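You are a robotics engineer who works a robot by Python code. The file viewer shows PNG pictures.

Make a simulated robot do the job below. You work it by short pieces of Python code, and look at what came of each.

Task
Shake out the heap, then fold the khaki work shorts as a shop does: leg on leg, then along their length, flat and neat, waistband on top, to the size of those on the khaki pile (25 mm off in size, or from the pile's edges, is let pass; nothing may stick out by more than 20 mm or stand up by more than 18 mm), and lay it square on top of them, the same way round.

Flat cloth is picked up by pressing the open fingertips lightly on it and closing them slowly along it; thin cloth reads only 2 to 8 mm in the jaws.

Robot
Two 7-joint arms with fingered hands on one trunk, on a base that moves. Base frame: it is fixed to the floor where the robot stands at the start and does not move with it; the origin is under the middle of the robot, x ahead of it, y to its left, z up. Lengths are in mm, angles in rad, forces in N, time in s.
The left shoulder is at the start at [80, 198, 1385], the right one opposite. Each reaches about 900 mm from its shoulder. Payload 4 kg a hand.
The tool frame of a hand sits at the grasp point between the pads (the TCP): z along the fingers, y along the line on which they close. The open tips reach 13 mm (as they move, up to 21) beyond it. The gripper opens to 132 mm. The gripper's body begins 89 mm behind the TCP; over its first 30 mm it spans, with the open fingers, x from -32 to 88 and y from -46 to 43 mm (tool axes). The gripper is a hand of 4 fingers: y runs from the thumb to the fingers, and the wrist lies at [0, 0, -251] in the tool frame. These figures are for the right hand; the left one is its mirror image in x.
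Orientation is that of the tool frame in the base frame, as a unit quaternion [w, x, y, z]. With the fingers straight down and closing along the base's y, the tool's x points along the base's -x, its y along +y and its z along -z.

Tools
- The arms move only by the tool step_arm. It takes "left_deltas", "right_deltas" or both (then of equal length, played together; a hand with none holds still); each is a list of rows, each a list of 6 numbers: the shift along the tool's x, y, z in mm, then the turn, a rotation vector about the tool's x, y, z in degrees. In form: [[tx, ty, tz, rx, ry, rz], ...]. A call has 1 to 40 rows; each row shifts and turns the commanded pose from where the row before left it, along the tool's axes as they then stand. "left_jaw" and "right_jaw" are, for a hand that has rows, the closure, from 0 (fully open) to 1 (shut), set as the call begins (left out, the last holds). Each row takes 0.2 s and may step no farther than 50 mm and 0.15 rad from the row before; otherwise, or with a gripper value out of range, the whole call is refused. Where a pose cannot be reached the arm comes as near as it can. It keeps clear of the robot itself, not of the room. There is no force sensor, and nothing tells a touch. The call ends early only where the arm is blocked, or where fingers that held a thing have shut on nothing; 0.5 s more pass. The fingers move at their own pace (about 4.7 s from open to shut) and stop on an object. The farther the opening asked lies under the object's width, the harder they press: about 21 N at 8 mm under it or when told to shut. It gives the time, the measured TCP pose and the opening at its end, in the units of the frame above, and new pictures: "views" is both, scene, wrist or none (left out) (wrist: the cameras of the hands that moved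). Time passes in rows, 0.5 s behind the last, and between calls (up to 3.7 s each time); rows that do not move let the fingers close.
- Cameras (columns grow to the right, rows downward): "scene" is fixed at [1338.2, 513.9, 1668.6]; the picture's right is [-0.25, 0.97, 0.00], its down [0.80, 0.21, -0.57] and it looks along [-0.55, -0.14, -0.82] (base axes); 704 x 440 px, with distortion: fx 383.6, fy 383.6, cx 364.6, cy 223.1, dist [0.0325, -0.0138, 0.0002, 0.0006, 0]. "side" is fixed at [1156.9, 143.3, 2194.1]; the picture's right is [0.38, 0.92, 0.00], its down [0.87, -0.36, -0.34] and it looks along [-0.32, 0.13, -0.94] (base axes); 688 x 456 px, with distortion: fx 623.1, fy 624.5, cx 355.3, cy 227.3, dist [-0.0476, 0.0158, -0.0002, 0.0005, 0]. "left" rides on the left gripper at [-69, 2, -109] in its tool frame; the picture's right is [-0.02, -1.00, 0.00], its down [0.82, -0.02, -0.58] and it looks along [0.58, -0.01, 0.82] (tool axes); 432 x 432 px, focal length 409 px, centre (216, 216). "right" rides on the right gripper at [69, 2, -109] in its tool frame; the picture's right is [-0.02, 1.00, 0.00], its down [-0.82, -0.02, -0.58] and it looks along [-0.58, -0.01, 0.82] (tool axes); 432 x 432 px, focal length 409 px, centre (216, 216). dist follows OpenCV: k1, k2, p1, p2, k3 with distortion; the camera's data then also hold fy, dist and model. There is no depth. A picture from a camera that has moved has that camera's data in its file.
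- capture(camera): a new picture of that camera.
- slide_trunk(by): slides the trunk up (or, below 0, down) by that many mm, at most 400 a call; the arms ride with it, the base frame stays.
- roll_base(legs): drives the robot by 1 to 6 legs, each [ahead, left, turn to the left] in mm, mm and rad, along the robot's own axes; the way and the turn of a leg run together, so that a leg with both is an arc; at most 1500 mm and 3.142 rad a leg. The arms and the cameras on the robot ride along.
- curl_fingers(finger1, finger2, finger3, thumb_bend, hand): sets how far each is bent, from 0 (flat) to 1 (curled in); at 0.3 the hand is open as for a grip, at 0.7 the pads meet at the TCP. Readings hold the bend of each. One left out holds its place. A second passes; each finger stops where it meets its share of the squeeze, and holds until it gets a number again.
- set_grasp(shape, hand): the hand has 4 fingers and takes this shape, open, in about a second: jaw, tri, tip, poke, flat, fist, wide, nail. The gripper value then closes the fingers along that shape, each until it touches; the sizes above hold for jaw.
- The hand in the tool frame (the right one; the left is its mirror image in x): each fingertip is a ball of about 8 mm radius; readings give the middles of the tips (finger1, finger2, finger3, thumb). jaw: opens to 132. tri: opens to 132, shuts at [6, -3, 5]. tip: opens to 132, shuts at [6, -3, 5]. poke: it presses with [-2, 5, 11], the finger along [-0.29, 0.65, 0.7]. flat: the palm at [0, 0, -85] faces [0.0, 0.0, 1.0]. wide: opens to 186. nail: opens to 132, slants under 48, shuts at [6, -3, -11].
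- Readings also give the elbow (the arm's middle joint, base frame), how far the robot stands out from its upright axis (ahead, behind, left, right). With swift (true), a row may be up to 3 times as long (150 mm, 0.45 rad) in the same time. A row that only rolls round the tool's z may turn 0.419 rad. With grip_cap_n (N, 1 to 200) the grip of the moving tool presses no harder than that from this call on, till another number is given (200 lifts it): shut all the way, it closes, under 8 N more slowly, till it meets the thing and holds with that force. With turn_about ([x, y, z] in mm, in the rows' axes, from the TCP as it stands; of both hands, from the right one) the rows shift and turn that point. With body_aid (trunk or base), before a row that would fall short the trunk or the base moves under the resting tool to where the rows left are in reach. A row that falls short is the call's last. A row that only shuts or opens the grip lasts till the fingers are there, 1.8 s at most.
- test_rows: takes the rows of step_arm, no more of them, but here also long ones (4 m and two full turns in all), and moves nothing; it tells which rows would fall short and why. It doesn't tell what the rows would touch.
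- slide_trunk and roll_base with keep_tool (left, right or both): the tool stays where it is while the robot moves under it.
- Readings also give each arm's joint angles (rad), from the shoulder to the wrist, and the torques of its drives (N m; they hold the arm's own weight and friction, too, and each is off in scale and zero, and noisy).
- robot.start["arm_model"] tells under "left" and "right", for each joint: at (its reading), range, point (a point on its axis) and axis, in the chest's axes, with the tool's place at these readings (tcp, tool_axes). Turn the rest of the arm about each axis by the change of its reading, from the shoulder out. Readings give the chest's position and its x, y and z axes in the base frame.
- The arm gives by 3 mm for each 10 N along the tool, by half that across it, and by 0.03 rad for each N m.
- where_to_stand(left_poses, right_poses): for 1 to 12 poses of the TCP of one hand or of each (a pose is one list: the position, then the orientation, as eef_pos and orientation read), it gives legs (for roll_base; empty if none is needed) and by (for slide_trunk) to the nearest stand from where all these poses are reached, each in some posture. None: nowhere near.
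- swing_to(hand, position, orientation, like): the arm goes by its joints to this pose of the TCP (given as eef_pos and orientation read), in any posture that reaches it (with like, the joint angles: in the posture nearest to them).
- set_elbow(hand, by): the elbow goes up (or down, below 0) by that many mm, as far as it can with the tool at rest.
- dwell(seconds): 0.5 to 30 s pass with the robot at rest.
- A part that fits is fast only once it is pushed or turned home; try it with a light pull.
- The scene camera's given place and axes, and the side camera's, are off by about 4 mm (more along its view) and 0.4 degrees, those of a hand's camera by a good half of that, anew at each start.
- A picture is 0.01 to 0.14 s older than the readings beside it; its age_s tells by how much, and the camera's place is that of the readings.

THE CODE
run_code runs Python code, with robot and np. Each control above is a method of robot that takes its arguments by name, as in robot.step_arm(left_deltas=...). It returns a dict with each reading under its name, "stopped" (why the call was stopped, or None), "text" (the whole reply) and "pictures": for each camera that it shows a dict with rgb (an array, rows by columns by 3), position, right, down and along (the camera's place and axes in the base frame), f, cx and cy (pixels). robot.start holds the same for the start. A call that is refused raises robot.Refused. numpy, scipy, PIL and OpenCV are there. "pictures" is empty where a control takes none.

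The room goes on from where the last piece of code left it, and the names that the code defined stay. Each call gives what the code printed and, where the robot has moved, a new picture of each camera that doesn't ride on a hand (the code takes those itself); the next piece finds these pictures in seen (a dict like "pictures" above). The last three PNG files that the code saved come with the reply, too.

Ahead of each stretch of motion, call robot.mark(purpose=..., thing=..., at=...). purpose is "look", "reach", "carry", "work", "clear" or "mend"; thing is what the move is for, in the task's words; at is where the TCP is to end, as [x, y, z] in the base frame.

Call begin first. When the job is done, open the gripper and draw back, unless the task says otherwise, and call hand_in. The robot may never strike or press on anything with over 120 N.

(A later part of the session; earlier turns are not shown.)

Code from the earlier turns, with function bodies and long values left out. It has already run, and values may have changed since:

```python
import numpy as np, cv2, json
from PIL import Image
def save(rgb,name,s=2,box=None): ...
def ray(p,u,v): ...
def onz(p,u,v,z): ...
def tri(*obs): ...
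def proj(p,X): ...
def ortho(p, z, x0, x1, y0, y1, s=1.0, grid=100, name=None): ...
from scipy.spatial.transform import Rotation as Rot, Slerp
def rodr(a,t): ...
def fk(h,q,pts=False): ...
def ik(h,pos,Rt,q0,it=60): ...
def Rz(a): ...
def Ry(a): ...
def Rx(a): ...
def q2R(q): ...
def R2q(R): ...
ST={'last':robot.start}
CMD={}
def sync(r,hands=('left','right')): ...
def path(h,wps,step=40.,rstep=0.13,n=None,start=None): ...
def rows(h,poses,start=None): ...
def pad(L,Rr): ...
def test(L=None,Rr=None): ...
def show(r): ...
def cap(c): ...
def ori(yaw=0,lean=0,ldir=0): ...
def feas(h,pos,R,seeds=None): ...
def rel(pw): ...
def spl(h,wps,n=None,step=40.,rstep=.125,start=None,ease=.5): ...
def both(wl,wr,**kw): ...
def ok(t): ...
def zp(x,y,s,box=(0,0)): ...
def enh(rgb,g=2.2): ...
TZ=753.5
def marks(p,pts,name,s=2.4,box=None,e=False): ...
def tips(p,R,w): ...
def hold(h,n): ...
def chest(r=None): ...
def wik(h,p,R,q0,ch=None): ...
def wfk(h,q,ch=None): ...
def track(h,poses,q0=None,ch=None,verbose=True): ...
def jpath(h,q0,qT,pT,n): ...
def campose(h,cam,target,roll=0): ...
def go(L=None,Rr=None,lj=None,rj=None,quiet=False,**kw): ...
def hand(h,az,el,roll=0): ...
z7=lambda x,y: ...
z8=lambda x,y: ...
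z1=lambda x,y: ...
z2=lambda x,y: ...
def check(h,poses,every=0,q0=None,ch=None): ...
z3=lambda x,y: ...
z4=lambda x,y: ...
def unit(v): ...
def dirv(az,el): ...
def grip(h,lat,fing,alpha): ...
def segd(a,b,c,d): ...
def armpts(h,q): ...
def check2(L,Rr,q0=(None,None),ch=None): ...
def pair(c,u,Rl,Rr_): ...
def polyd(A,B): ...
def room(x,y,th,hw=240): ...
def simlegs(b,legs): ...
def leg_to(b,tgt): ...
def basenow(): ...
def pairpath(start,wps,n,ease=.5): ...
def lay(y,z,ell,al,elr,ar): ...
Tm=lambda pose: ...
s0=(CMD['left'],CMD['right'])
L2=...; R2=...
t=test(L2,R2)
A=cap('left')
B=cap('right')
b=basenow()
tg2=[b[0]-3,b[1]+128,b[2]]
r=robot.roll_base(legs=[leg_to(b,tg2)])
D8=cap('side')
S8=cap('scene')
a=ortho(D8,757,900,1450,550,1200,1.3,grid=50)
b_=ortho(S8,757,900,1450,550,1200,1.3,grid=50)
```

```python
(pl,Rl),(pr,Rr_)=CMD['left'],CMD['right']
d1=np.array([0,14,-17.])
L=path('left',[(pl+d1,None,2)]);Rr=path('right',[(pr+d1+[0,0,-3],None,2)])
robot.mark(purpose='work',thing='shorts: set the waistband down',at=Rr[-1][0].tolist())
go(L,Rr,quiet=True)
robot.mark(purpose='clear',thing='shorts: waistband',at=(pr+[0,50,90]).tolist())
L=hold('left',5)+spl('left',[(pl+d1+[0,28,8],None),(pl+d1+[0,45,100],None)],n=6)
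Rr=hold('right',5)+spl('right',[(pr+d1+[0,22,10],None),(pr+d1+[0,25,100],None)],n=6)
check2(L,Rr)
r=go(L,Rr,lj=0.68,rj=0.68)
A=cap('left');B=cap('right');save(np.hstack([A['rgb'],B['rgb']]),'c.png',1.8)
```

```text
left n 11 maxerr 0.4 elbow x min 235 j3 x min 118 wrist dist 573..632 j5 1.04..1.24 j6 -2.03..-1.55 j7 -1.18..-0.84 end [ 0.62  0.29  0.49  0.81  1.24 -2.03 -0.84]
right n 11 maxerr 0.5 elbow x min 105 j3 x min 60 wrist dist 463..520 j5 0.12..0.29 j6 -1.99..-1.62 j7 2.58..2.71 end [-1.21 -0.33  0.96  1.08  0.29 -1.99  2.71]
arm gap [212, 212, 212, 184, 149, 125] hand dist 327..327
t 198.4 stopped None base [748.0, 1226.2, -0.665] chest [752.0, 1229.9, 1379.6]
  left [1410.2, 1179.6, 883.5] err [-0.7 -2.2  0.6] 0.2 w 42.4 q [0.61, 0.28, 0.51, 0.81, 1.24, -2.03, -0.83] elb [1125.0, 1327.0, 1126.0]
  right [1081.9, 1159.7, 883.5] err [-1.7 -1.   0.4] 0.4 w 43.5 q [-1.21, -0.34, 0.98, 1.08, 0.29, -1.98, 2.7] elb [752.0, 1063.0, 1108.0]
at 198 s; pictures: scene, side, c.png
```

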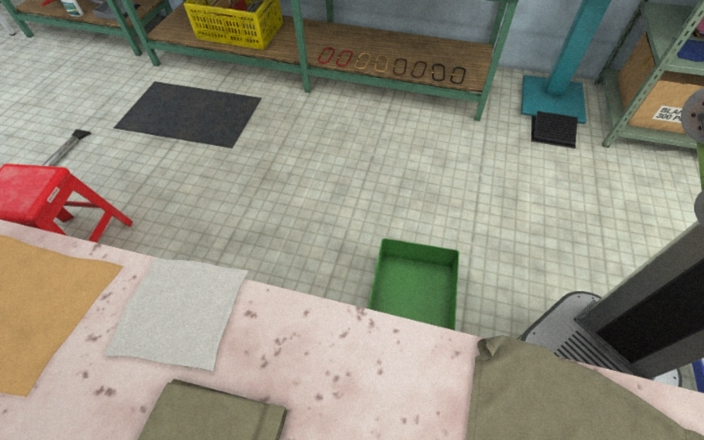

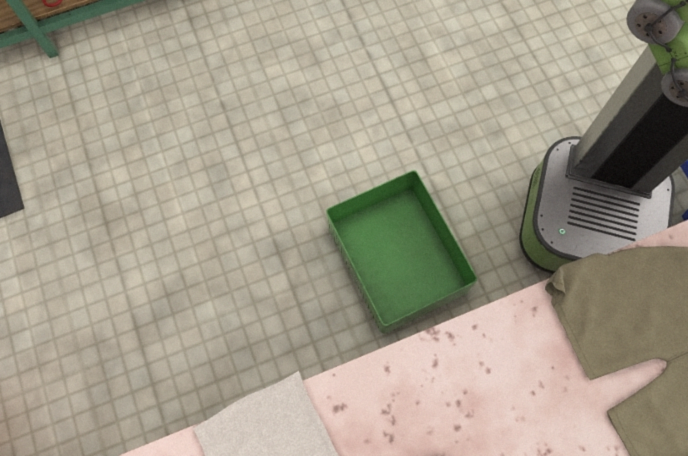

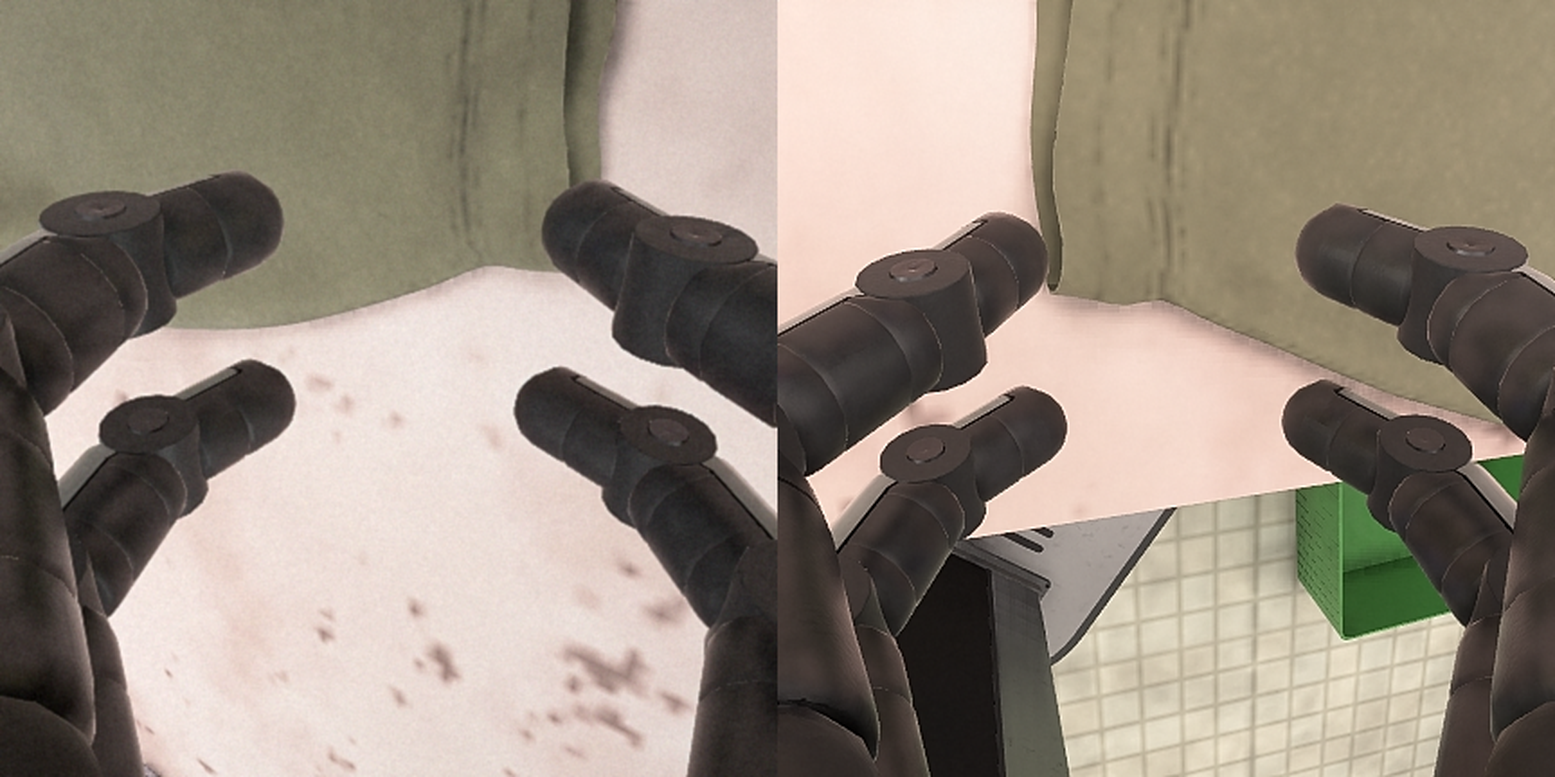

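```python
tg=[570,1068,0.];chH=(np.array([tg[0]+3,tg[1]+2,1380.]),np.eye(3))
b=basenow();print(simlegs(b,[leg_to(b,tg)]))
def back(pose,chH):  # world pose at the future stand -> world pose now
    c,C=chest();Rr_=C@chH[1].T;return (c+Rr_@(np.array(pose[0],float)-chH[0]),Rr_@pose[1])
def fold_ori(h,lean,side=0,yaw=0):
    """closing along x, camera on the inner side, fingertips leaning forward by lean"""
    lat=np.array([0,1.,0]) if h=='right' else np.array([0,-1.,0])
    return Rz(yaw)@grip(h,lat,dirv(0,-90+lean),side)
cam=np.array([1170,985,1430.]);a_=unit(np.array([1270,930,755.])-cam)
# camera on the inner side: picture's up is -y
rt=unit(np.cross(a_,[0,-1.,0]));dn=np.cross(a_,rt);Cw=np.stack([rt,dn,a_],1)
Ct=np.array([[0,-1,0],[.8165,0,-.5774],[.5774,0,.8165]]).T;RS=Rot.from_matrix(Cw@Ct.T).as_matrix();PS=cam-RS@np.array([-69,2,-109.])
print(PS,RS[:,2])
PRr=(np.array([945,722,900.]),fold_ori('right',30))
sl_=back((PS,RS),chH);sr_=back(PRr,chH);print(sl_[0],sr_[0])
L,Rr=both([(CMD['left'][0]+[-20,-15,110],None),sl_],[(CMD['right'][0]+[25,-180,25],ori(180+15,8,-60)),([1030,740,915],Rz(-38)@fold_ori('right',20,0,-25)),sr_])
check2(L,Rr);t=test(L,Rr)
```

```text
(array([ 569.998, 1067.998,   -0.   ]), {'crate': 91, 'leg1': 740, 'leg2': 210, 'rolls': 46, 'stool': 35})
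[1186.76347989  968.07267273 1303.19916667] [ 0.11246839 -0.64111191 -0.75916163]
[1172.58971428  771.51566788 1302.01102697] [829.7816 726.5456 899.4944]
left n 20 maxerr 0.1 elbow x min 227 j3 x min 79 wrist dist 454..558 j5 1.29..1.81 j6 -2.67..-2.12 j7 -0.75..1.29 end [-0.26  0.72  1.21  0.26  1.45 -2.24  1.29]
right n 20 maxerr 0.0 elbow x min 17 j3 x min -19 wrist dist 345..458 j5 0.33..0.85 j6 -2.14..-1.63 j7 -0.22..2.59 end [ 0.73 -0.75  0.74  1.8   0.85 -1.66 -0.22]
arm gap [144, 194, 256, 312, 328, 345, 342, 359, 386, 359] hand dist 316..530
every row is in reach
left fingertips at the last pose, as now bent (base frame): [[1183.0, 738.0, 1314.0], [1202.0, 758.0, 1291.0], [1157.0, 793.0, 1282.0], [1137.0, 773.0, 1305.0]]
right fingertips at the last pose, as now bent (base frame): [[861.0, 722.0, 909.0], [839.0, 694.0, 909.0], [799.0, 725.0, 879.0], [821.0, 753.0, 880.0]]
at 198 s; pictures: scene, side
```

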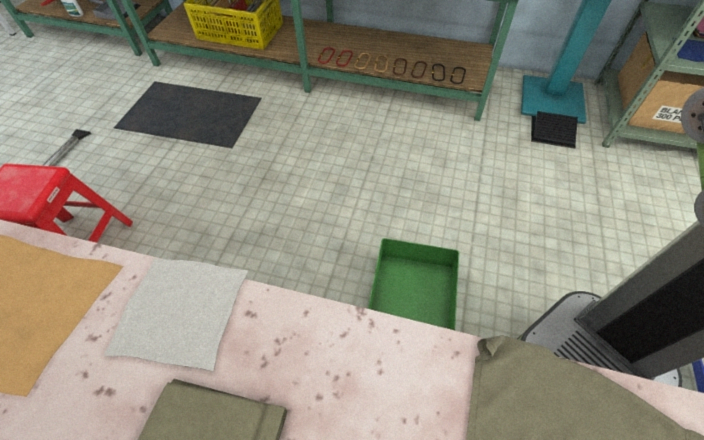

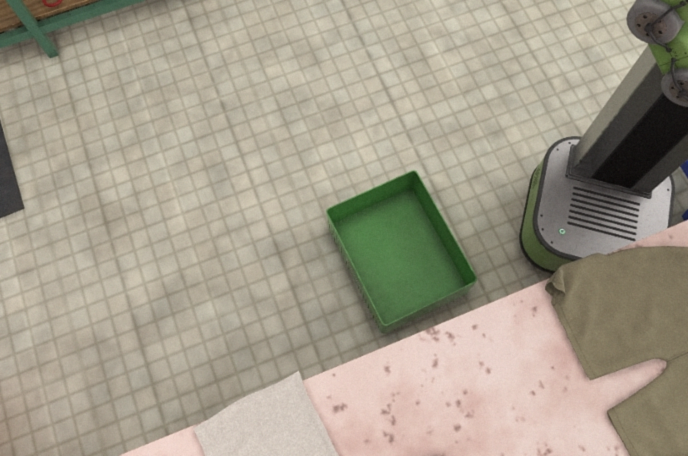

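```python
tg=[525,1068,0.];chH=(np.array([tg[0]+3,tg[1]+2,1380.]),np.eye(3));print(simlegs(b,[leg_to(b,tg)]))
PRr=(np.array([955,725,900.]),fold_ori('right',18))
sl_=back((PS,RS),chH);sr_=back(PRr,chH);print(sl_[0],sr_[0])
L,Rr=both([(CMD['left'][0]+[-20,-15,110],None),sl_],[(CMD['right'][0]+[35,-180,25],ori(180+15,8,-60)),([1040,760,915],Rz(-38)@fold_ori('right',15,0,-30)),sr_])
QL,QR=check2(L,Rr);t=test(L,Rr)
el=min(fk('right',q,True)[2][3][0] for q in QR)
if ok(t) and el>85:
    robot.mark(purpose='reach',thing='near leg of the shorts: hem and waist corners',at=PRr[0].tolist())
    r=go(L,Rr,lj=0.0,rj=0.35)
    if not r['stopped']:
        b=basenow();r=robot.roll_base(legs=[leg_to(b,tg)]);ST['last']=r;sync(r);show(r)
        A20=cap('left');B20=cap('right');save(A20['rgb'],'a.png',2.2);save(B20['rgb'],'b.png',2.2)
        ortho(A20,757,900,1620,620,1240,1.5,grid=50,name='c.png')
```

```text
(array([ 524.997, 1067.998,   -0.   ]), {'crate': 93, 'leg1': 754, 'leg2': 235, 'rolls': 47, 'stool': 35})
[1208.04071428  743.79566788 1301.94352697] [874.9586 695.029  899.408 ]
left n 20 maxerr 0.0 elbow x min 227 j3 x min 83 wrist dist 465..579 j5 1.30..1.78 j6 -2.66..-2.12 j7 -0.75..1.14 end [-0.24  0.97  0.93  0.18  1.38 -2.13  1.14]
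right n 20 maxerr 0.0 elbow x min 83 j3 x min 6 wrist dist 390..466 j5 0.33..0.77 j6 -2.14..-1.92 j7 0.15..2.60 end [ 0.5  -0.51  0.83  1.54  0.77 -1.93  0.15]
arm gap [141, 188, 244, 296, 302, 312, 317, 334, 368, 381] hand dist 310..524
every row is in reach
left fingertips at the last pose, as now bent (base frame): [[1218.0, 710.0, 1314.0], [1238.0, 730.0, 1291.0], [1192.0, 765.0, 1282.0], [1173.0, 746.0, 1305.0]]
right fingertips at the last pose, as now bent (base frame): [[907.0, 690.0, 903.0], [885.0, 661.0, 903.0], [841.0, 696.0, 885.0], [864.0, 724.0, 885.0]]
at 198 s; pictures: scene, side
```

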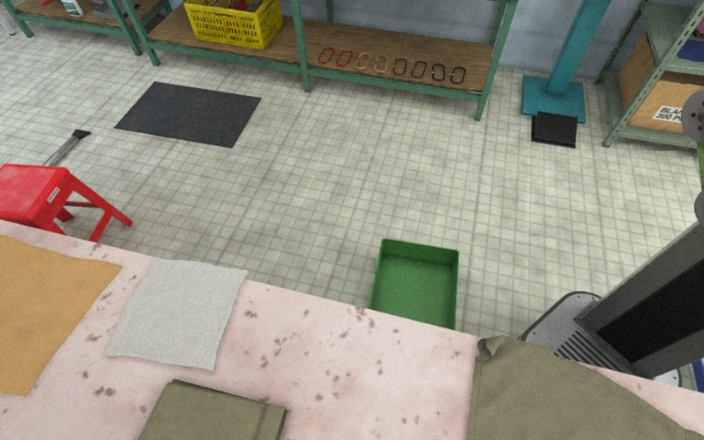

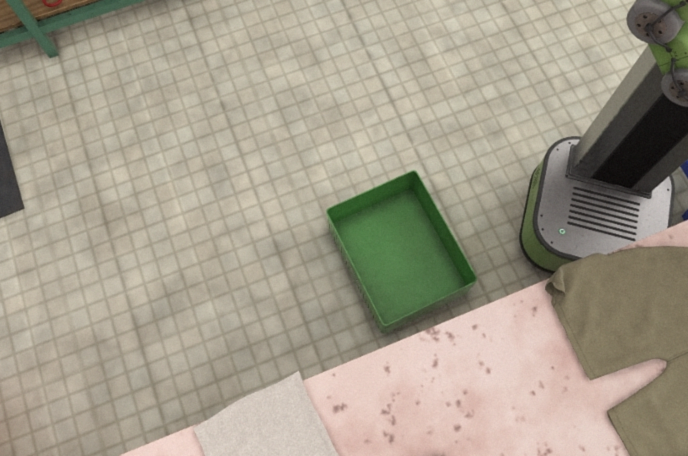

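```python
PRr=(np.array([968,725,900.]),fold_ori('right',16));sr_=back(PRr,chH)
L,Rr=both([(CMD['left'][0]+[-20,-15,110],None),sl_],[(CMD['right'][0]+[35,-180,25],ori(180+15,8,-60)),([1045,755,915],Rz(-38)@fold_ori('right',15,0,-30)),sr_])
QL,QR=check2(L,Rr)
robot.mark(purpose='reach',thing='near leg of the shorts: hem and waist corners',at=PRr[0].tolist())
r=go(L,Rr,lj=0.0,rj=0.35)
if not r['stopped']:
    b=basenow();r=robot.roll_base(legs=[leg_to(b,tg)]);ST['last']=r;sync(r);show(r)
    A20=cap('left');B20=cap('right');save(A20['rgb'],'a.png',2.2);save(B20['rgb'],'b.png',2.2)
    ortho(A20,757,900,1620,620,1240,1.5,grid=50,name='c.png')
```

```text
left n 20 maxerr 0.0 elbow x min 227 j3 x min 83 wrist dist 465..579 j5 1.30..1.78 j6 -2.66..-2.12 j7 -0.75..1.14 end [-0.24  0.97  0.93  0.18  1.38 -2.13  1.14]
right n 20 maxerr 0.0 elbow x min 100 j3 x min 13 wrist dist 404..466 j5 0.33..0.77 j6 -2.14..-1.96 j7 0.20..2.60 end [ 0.47 -0.45  0.84  1.47  0.77 -1.97  0.2 ]
arm gap [141, 187, 244, 296, 301, 309, 313, 327, 357, 382] hand dist 310..519
t 203.5 stopped None base [748.0, 1226.2, -0.665] chest [751.2, 1226.4, 1376.4]
  left [1205.5, 738.6, 1301.2] err [-2.5 -5.2 -0.7] 0.3 w 131.3 q [-0.25, 0.97, 0.88, 0.28, 1.41, -2.17, 1.2] elb [1111.0, 1106.0, 1363.0]
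  right [883.5, 684.5, 898.0] err [-1.7 -2.5 -1.4] 0.2 w 82.7 q [0.47, -0.47, 0.87, 1.47, 0.78, -1.97, 0.2] elb [700.0, 1004.0, 1086.0]
t 205.8 stopped None base [531.1, 1077.9, -0.024] chest [535.8, 1078.2, 1376.4]
  left [1191.6, 959.5, 1300.5] err [0. 0. 0.] 0.0 w 131.3 q [-0.25, 0.97, 0.88, 0.28, 1.41, -2.18, 1.2] elb [894.0, 1194.0, 1362.0]
  right [964.9, 722.5, 898.4] err [0. 0. 0.] 0.0 w 82.7 q [0.47, -0.47, 0.87, 1.47, 0.77, -1.97, 0.2] elb [625.0, 867.0, 1086.0]
at 206 s; pictures: scene, side, a.png, b.png, c.png
```

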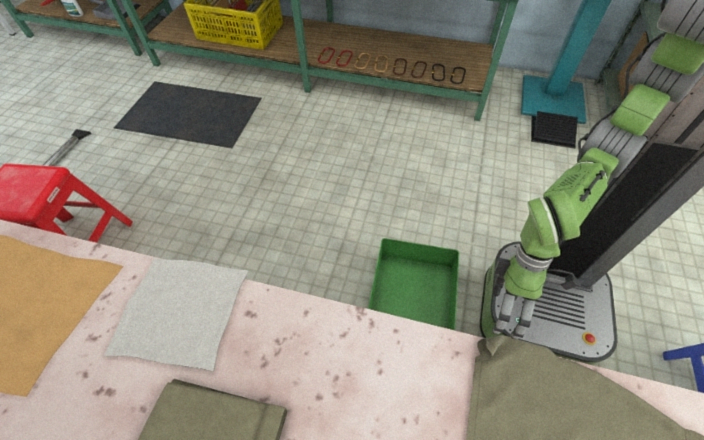

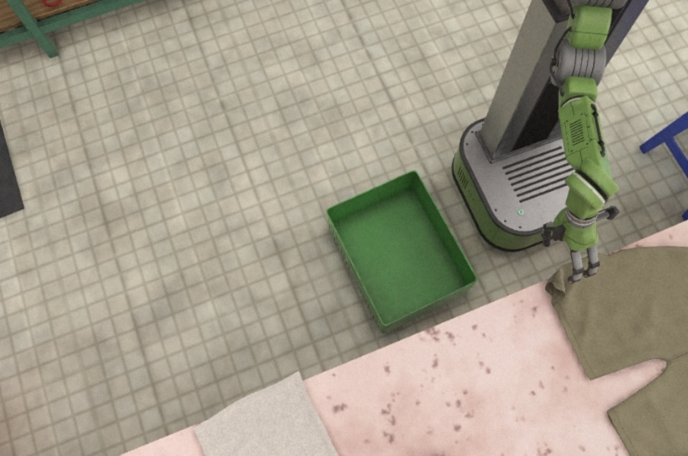

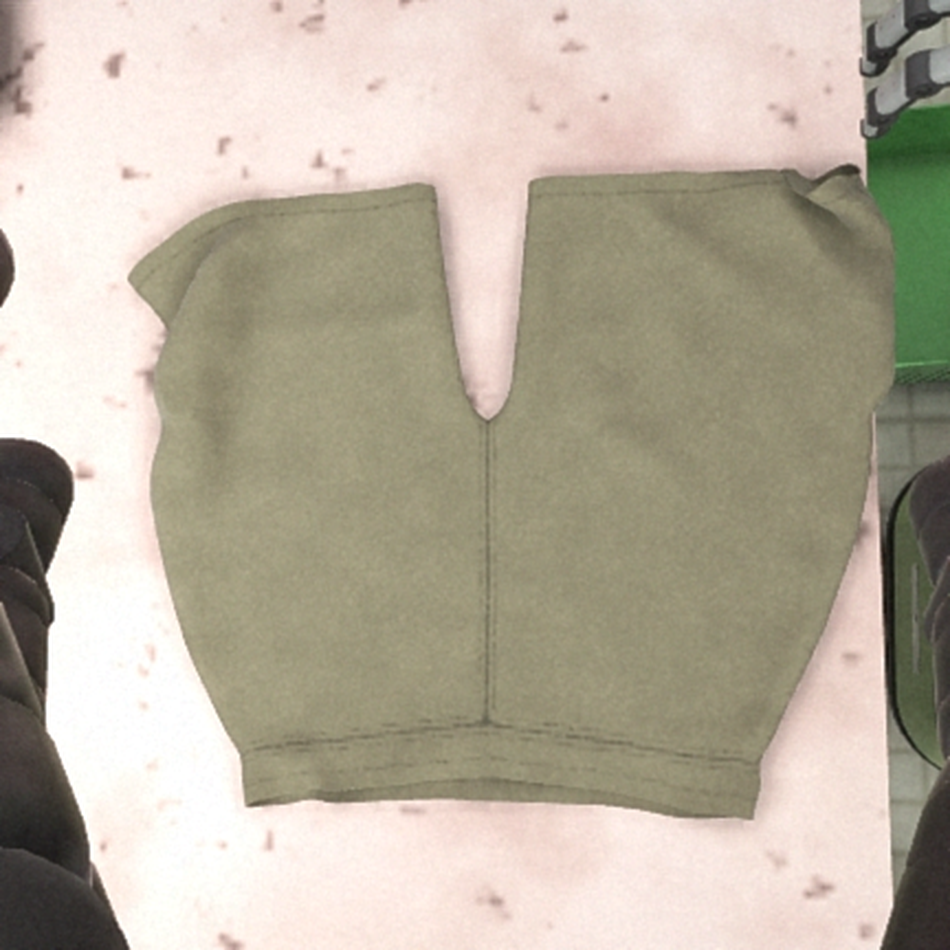

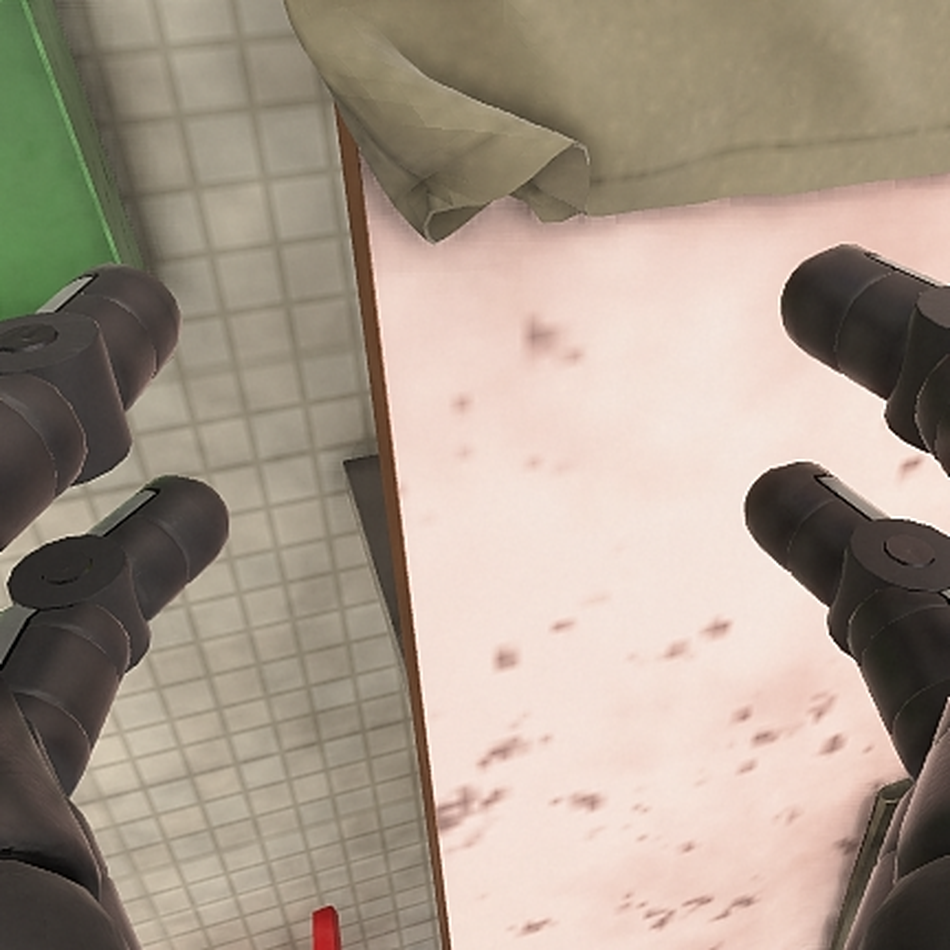

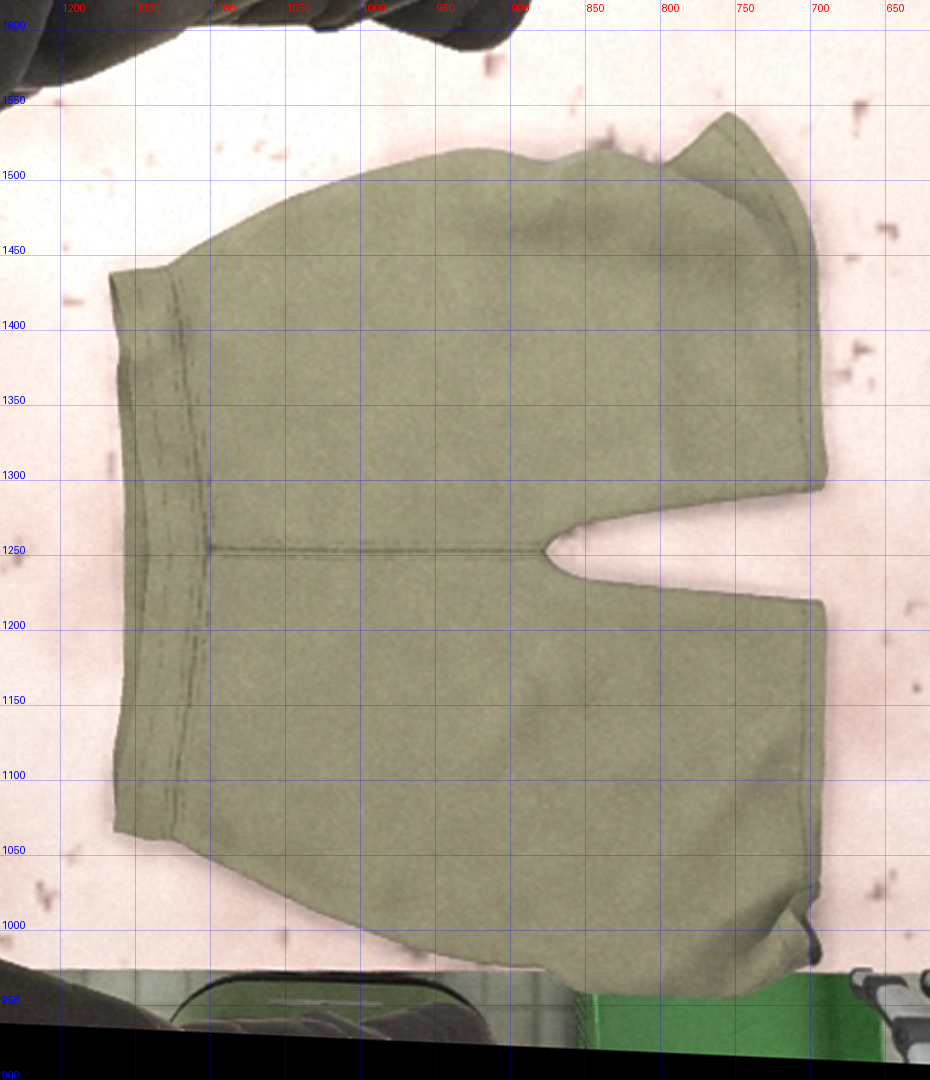

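```python
save(enh(B20['rgb'],1.5),'a.png',6,(120,0,300,130))
save(enh(A20['rgb'],1.5),'b.png',12,(340,60,420,150))
D9=cap('side');S9=cap('scene')
Image.fromarray(np.hstack([np.array(Image.fromarray(enh(D9['rgb'],1.5)).crop((535,250,605,320)).resize((700,700),Image.LANCZOS)),np.array(Image.fromarray(enh(S9['rgb'],1.5)).crop((465,315,535,385)).resize((700,700),Image.LANCZOS))])).save('c.png')
zb=lambda x,y:(B20,*zp(x,y,2.2));za=lambda x,y:(A20,*zp(x,y,2.2))
print('loop1',tri(zb(433,240),za(857,168)))
print('loop2',tri(zb(583,145),za(806,193)))
print('base',tri(zb(585,213),za(790,170)))
```

```text
loop1 (array([985.9, 705.8, 782.8]), [0.4, 0.4])
loop2 (array([1023.4,  726.8,  792.4]), [0.5, 0.5])
base (array([1030.4,  703.6,  777.5]), [0.7, 0.7])
at 206 s; pictures: a.png, b.png, c.png
```

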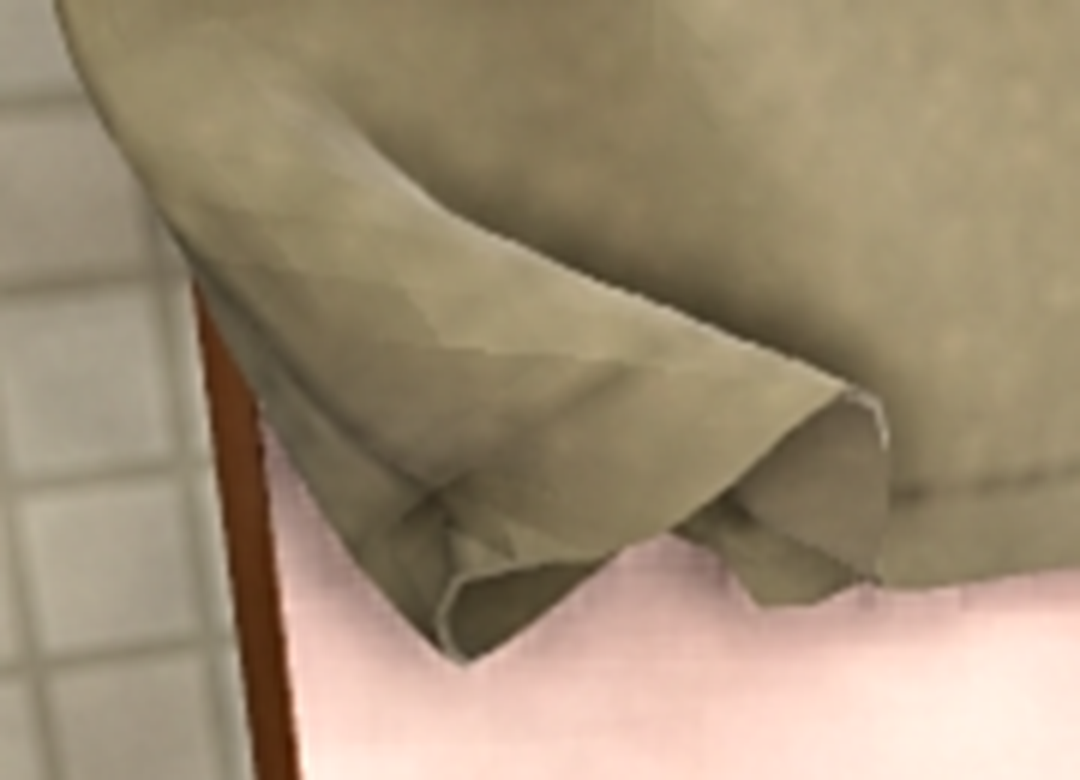

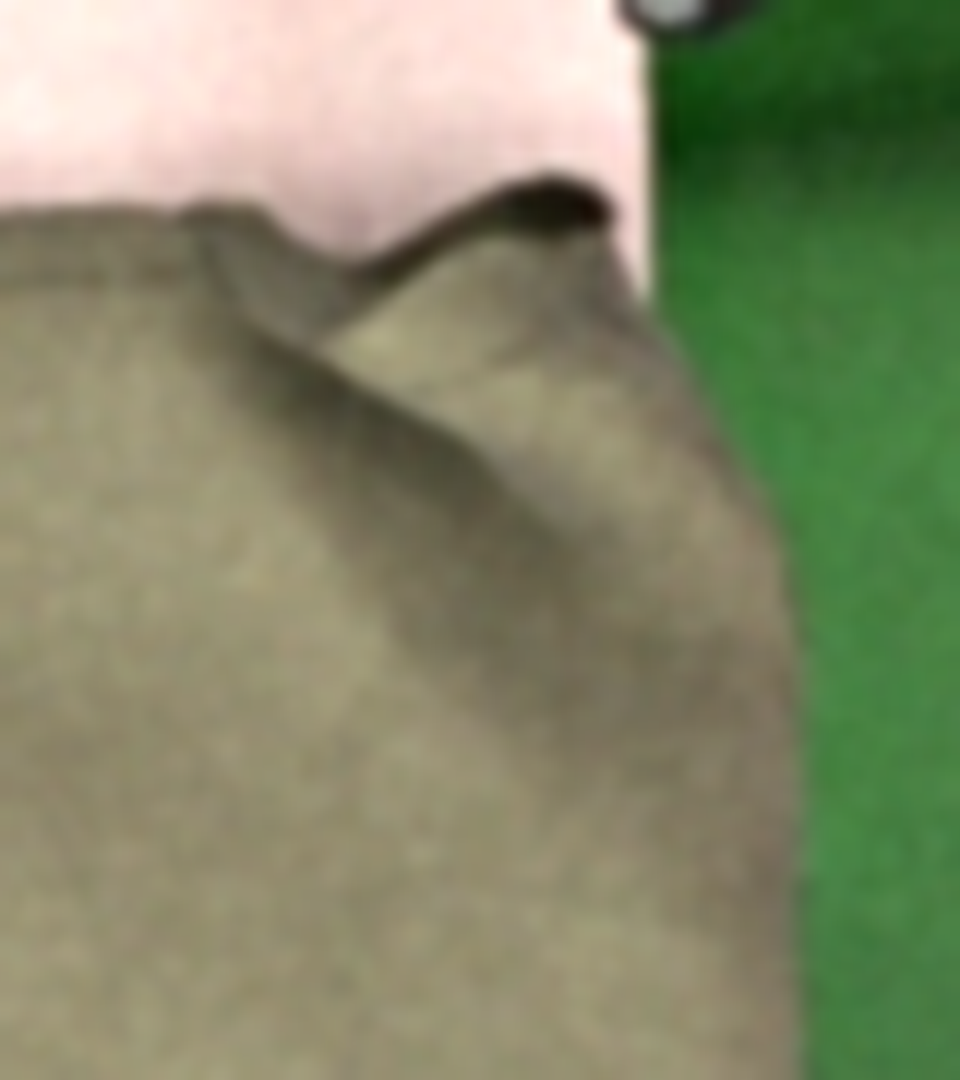

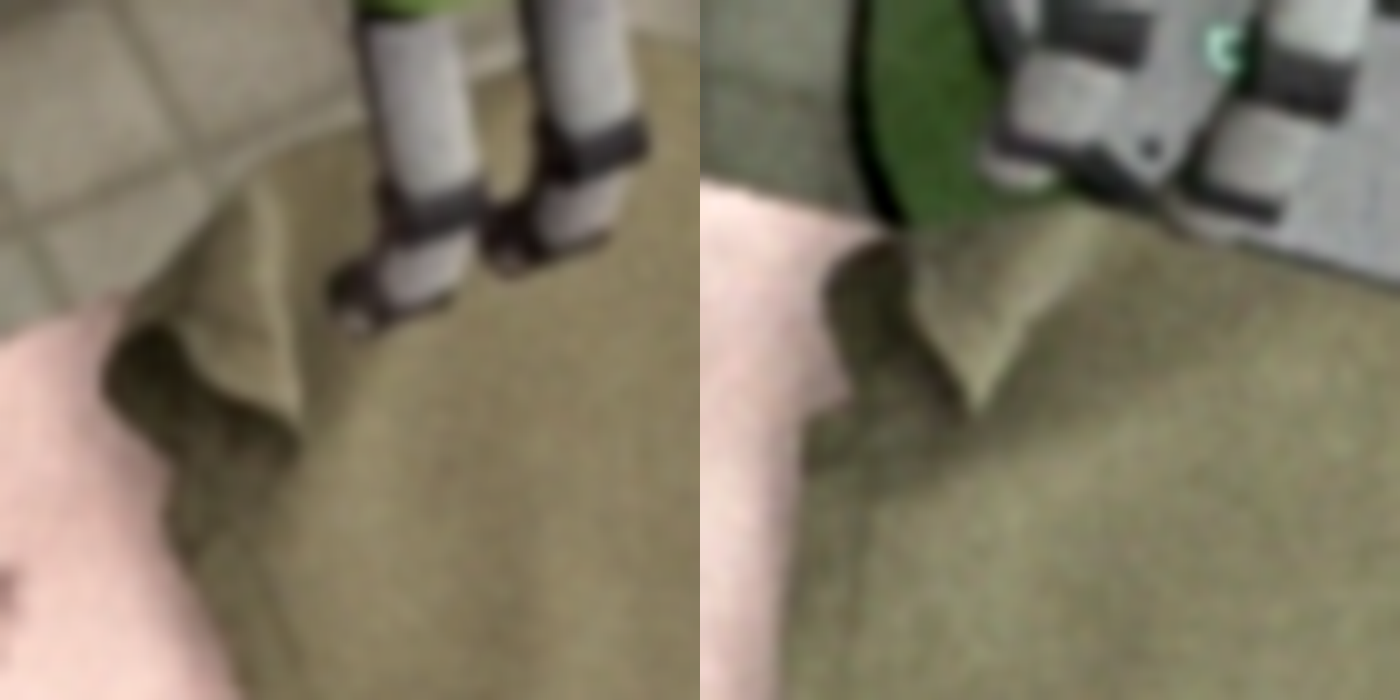

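```python
print('stain',tri(zb(541,335),za(787,117)),onz(*zb(541,335),TZ).round(1),onz(*za(787,117),TZ).round(1))
print('hem pt',onz(*zb(900,180),757).round(1),onz(*za(700,171),757).round(1))
print('table edge',onz(*zb(368,230),TZ).round(1),onz(*za(864,140),TZ).round(1))
for uv in [(433,240),(428,205),(385,165),(345,110),(310,50),(290,5),(583,145)]:
    print(uv,[onz(*zb(*uv),z).round().tolist() for z in (760,772,785)])
```

```text
stain (array([1026. ,  653.5,  752.3]), [2.2, 2.2]) [1025.5  656.6  753.5] [1025.9  651.6  753.5]
hem pt [1148.7  691.4  757. ] [1091.   691.2  757. ]
table edge [973.4 699.8 753.5] [971.5 672.9 753.5]
(433, 240) [[991.0, 696.0, 760.0], [988.0, 701.0, 772.0], [985.0, 706.0, 785.0]]
(428, 205) [[990.0, 707.0, 760.0], [988.0, 711.0, 772.0], [985.0, 715.0, 785.0]]
(385, 165) [[979.0, 719.0, 760.0], [977.0, 723.0, 772.0], [975.0, 727.0, 785.0]]
(345, 110) [[970.0, 734.0, 760.0], [969.0, 737.0, 772.0], [967.0, 740.0, 785.0]]
(310, 50) [[964.0, 749.0, 760.0], [962.0, 751.0, 772.0], [961.0, 754.0, 785.0]]
(290, 5) [[961.0, 760.0, 760.0], [959.0, 761.0, 772.0], [958.0, 763.0, 785.0]]
(583, 145) [[1036.0, 717.0, 760.0], [1031.0, 721.0, 772.0], [1026.0, 725.0, 785.0]]
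at 206 s; pictures: none, as the robot has not moved
```

```python
RC=fold_ori('right',25,0,26);GC=np.array([981,730,780.])
Rr=spl('right',[(GC+[-20,-10,45],RC),(GC,RC)],n=8);check('right',Rr)
t=test(None,Rr)
if ok(t):
    robot.mark(purpose='reach',thing='rucked hem corner of the shorts',at=GC.tolist())
    r=go(None,Rr,rj=0.73)
    B21=cap('right');save(B21['rgb'],'b.png',2.2);A21=cap('left');save(enh(A21['rgb'],1.5),'a.png',8,(320,30,432,150))
```

```text
right n 8 maxerr 0.4 elbow x min 91 j3 x min 11 wrist dist 402..499 j5 0.79..0.93 j6 -1.95..-1.57 j7 -0.67..0.11 end [ 0.59 -0.25  0.51  1.26  0.86 -1.57 -0.67]
every row is in reach
right fingertips at the last pose, as now bent (base frame): [[1015.0, 765.0, 797.0], [1031.0, 733.0, 798.0], [949.0, 693.0, 755.0], [933.0, 725.0, 754.0]]
t 207.9 stopped None base [530.9, 1077.5, -0.024] chest [534.4, 1074.9, 1376.4]
  left [1190.1, 956.0, 1301.3] err [-1.5 -3.5  0.8] 0.3 w 131.3 q [-0.25, 0.97, 0.88, 0.28, 1.41, -2.18, 1.2] elb [894.0, 1194.0, 1363.0]
  right [979.5, 727.8, 779.9] err [-1.5 -2.2 -0.1] 0.2 w 35.3 q [0.59, -0.26, 0.53, 1.25, 0.86, -1.57, -0.67] elb [634.0, 857.0, 1062.0]
at 208 s; pictures: scene, side, b.png, a.png
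```

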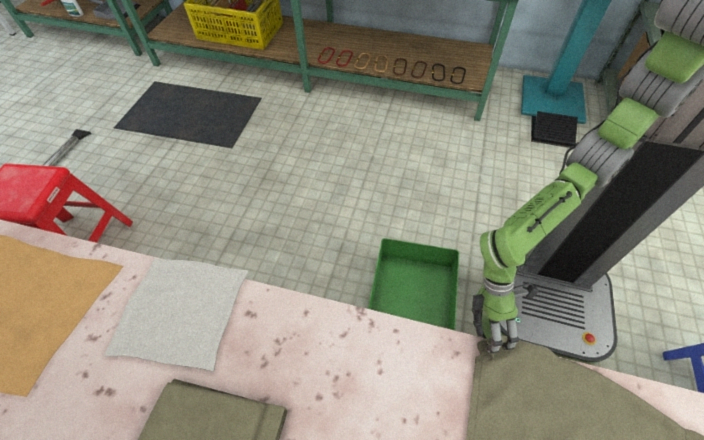

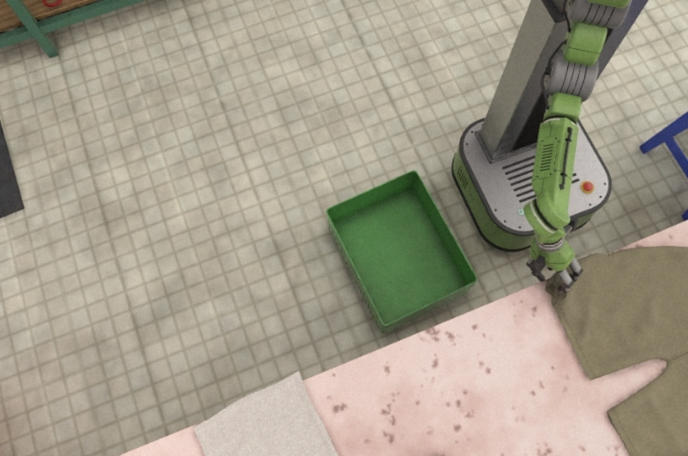

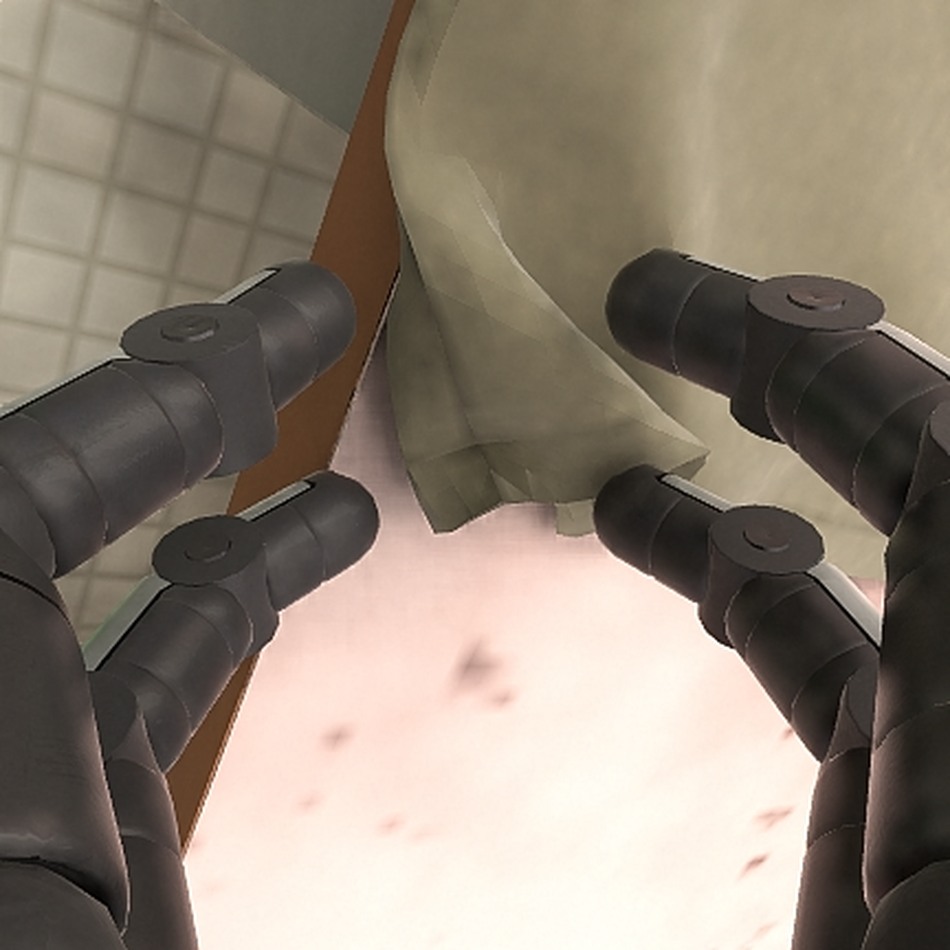

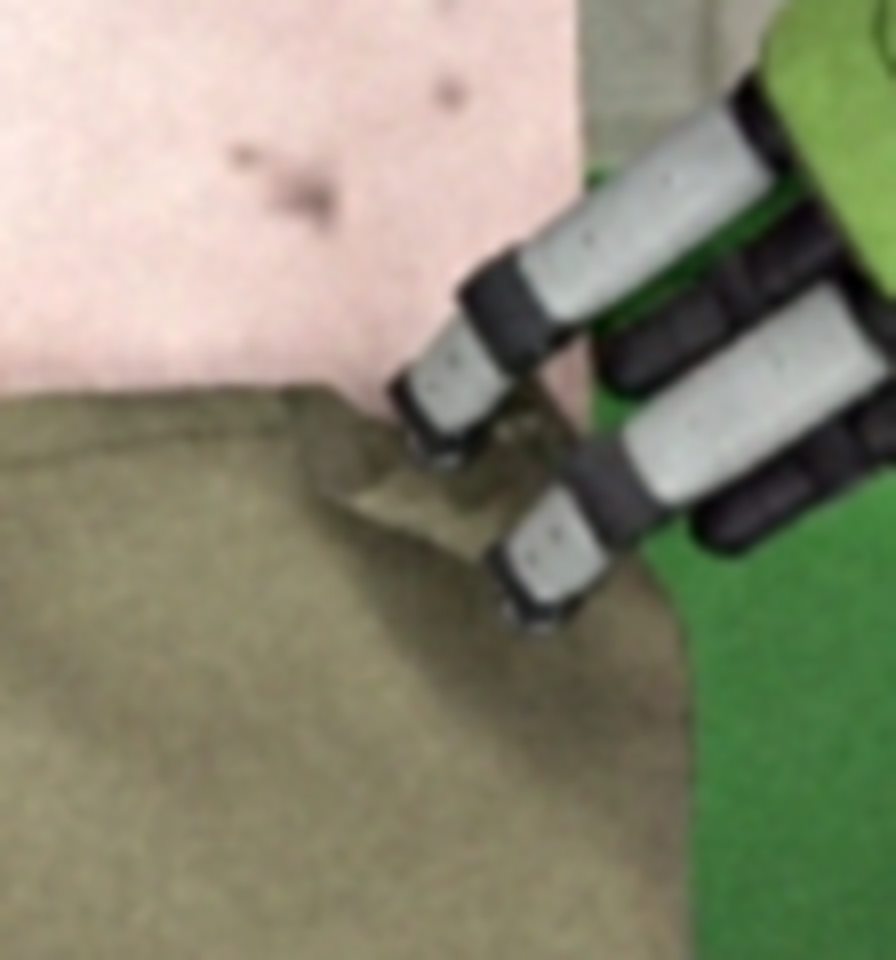

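```python
zc=lambda x,y:(B21,*zp(x,y,2.2));p=np.array(ST['last']['right_eef_pos']);R=CMD['right'][1]
for nm,a,b_ in (('loop1',zb(435,241),zc(438,533)),('X',zb(423,181),zc(474,445)),('loop2',zb(583,145),zc(708,455)),('stain',zb(541,335),zc(478,668)),('ridge',zb(422,78),zc(505,245)),('low',zb(543,221),zc(560,533))):
    X=tri(a,b_);print(nm,X,(R.T@(X[0]-p)).round())
```

```text
loop1 (array([990.3, 700. , 766.6]), [1.3, 1.3]) [-30.  -8.  11.]
X (array([987.5, 718.6, 770.3]), [1.7, 1.7]) [-12.  -1.  10.]
loop2 (array([1028.9,  726.3,  778.5]), [3.1, 3.1]) [-23.  39.  20.]
stain (array([1027. ,  655.9,  750.2]), [1.1, 1.1]) [-85.  -2.  32.]
ridge (array([992.4, 743.3, 750.9]), [5.2, 5.2]) [ 8.  4. 34.]
low (array([1025.6,  696.9,  756.6]), [1.1, 1.1]) [-48.  15.  33.]
at 208 s; pictures: none, as the robot has not moved
```

```python
RC=fold_ori('right',12,0,22);GC=np.array([985,731,771.])
robot.mark(purpose='reach',thing='rucked hem corner of the shorts',at=GC.tolist())
go(None,spl('right',[(GC,RC)],n=3),quiet=True)
r=go(None,hold('right',7),rj=1.0);print(r['right_fingertips'])
B22=cap('right')
GC2=np.array([952,722,769.])
Rr=spl('right',[([970,727,774],fold_ori('right',18,0,12)),(GC2,fold_ori('right',25,0,4))],n=6);check('right',Rr)
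robot.mark(purpose='work',thing='rucked hem corner of the shorts: pull it flat',at=GC2.tolist())
r=go(None,Rr)
B23=cap('right');save(np.hstack([B22['rgb'],B23['rgb']]),'b.png',1.8);A21=cap('left');save(enh(A21['rgb'],1.5),'a.png',5,(230,30,432,230))
```

```text
t 212.3 stopped None base [530.8, 1077.5, -0.024] chest [533.9, 1075.1, 1376.4]
  left [1189.4, 956.2, 1301.4] err [-2.2 -3.3  0.9] 0.3 w 131.3 q [-0.25, 0.97, 0.88, 0.28, 1.41, -2.18, 1.2] elb [894.0, 1194.0, 1363.0]
  right [983.8, 728.8, 771.6] err [-1.2 -2.2  0.6] 0.3 w 0.0 q [0.45, -0.18, 0.55, 1.16, 0.66, -1.66, -0.37] elb [662.0, 848.0, 1068.0]
[[18.8, 8.0, 6.9], [-18.0, 4.6, 5.8], [-17.8, -3.9, 6.3], [18.5, -7.7, 6.7]]
right n 6 maxerr 0.4 elbow x min 68 j3 x min 21 wrist dist 475..506 j5 0.66..0.67 j6 -1.64..-1.35 j7 -0.35..-0.31 end [ 0.57 -0.42  0.53  1.37  0.67 -1.35 -0.35]
t 214.0 stopped None base [530.9, 1077.5, -0.024] chest [533.4, 1075.4, 1376.4]
  left [1189.3, 956.6, 1301.5] err [-2.3 -2.9  1. ] 0.2 w 131.3 q [-0.25, 0.97, 0.88, 0.28, 1.41, -2.18, 1.2] elb [894.0, 1194.0, 1363.0]
  right [950.9, 720.2, 769.5] err [-1.1 -1.8  0.5] 0.3 w 0.0 q [0.58, -0.42, 0.53, 1.37, 0.68, -1.35, -0.37] elb [594.0, 885.0, 1060.0]
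at 214 s; pictures: scene, side, b.png, a.png
```

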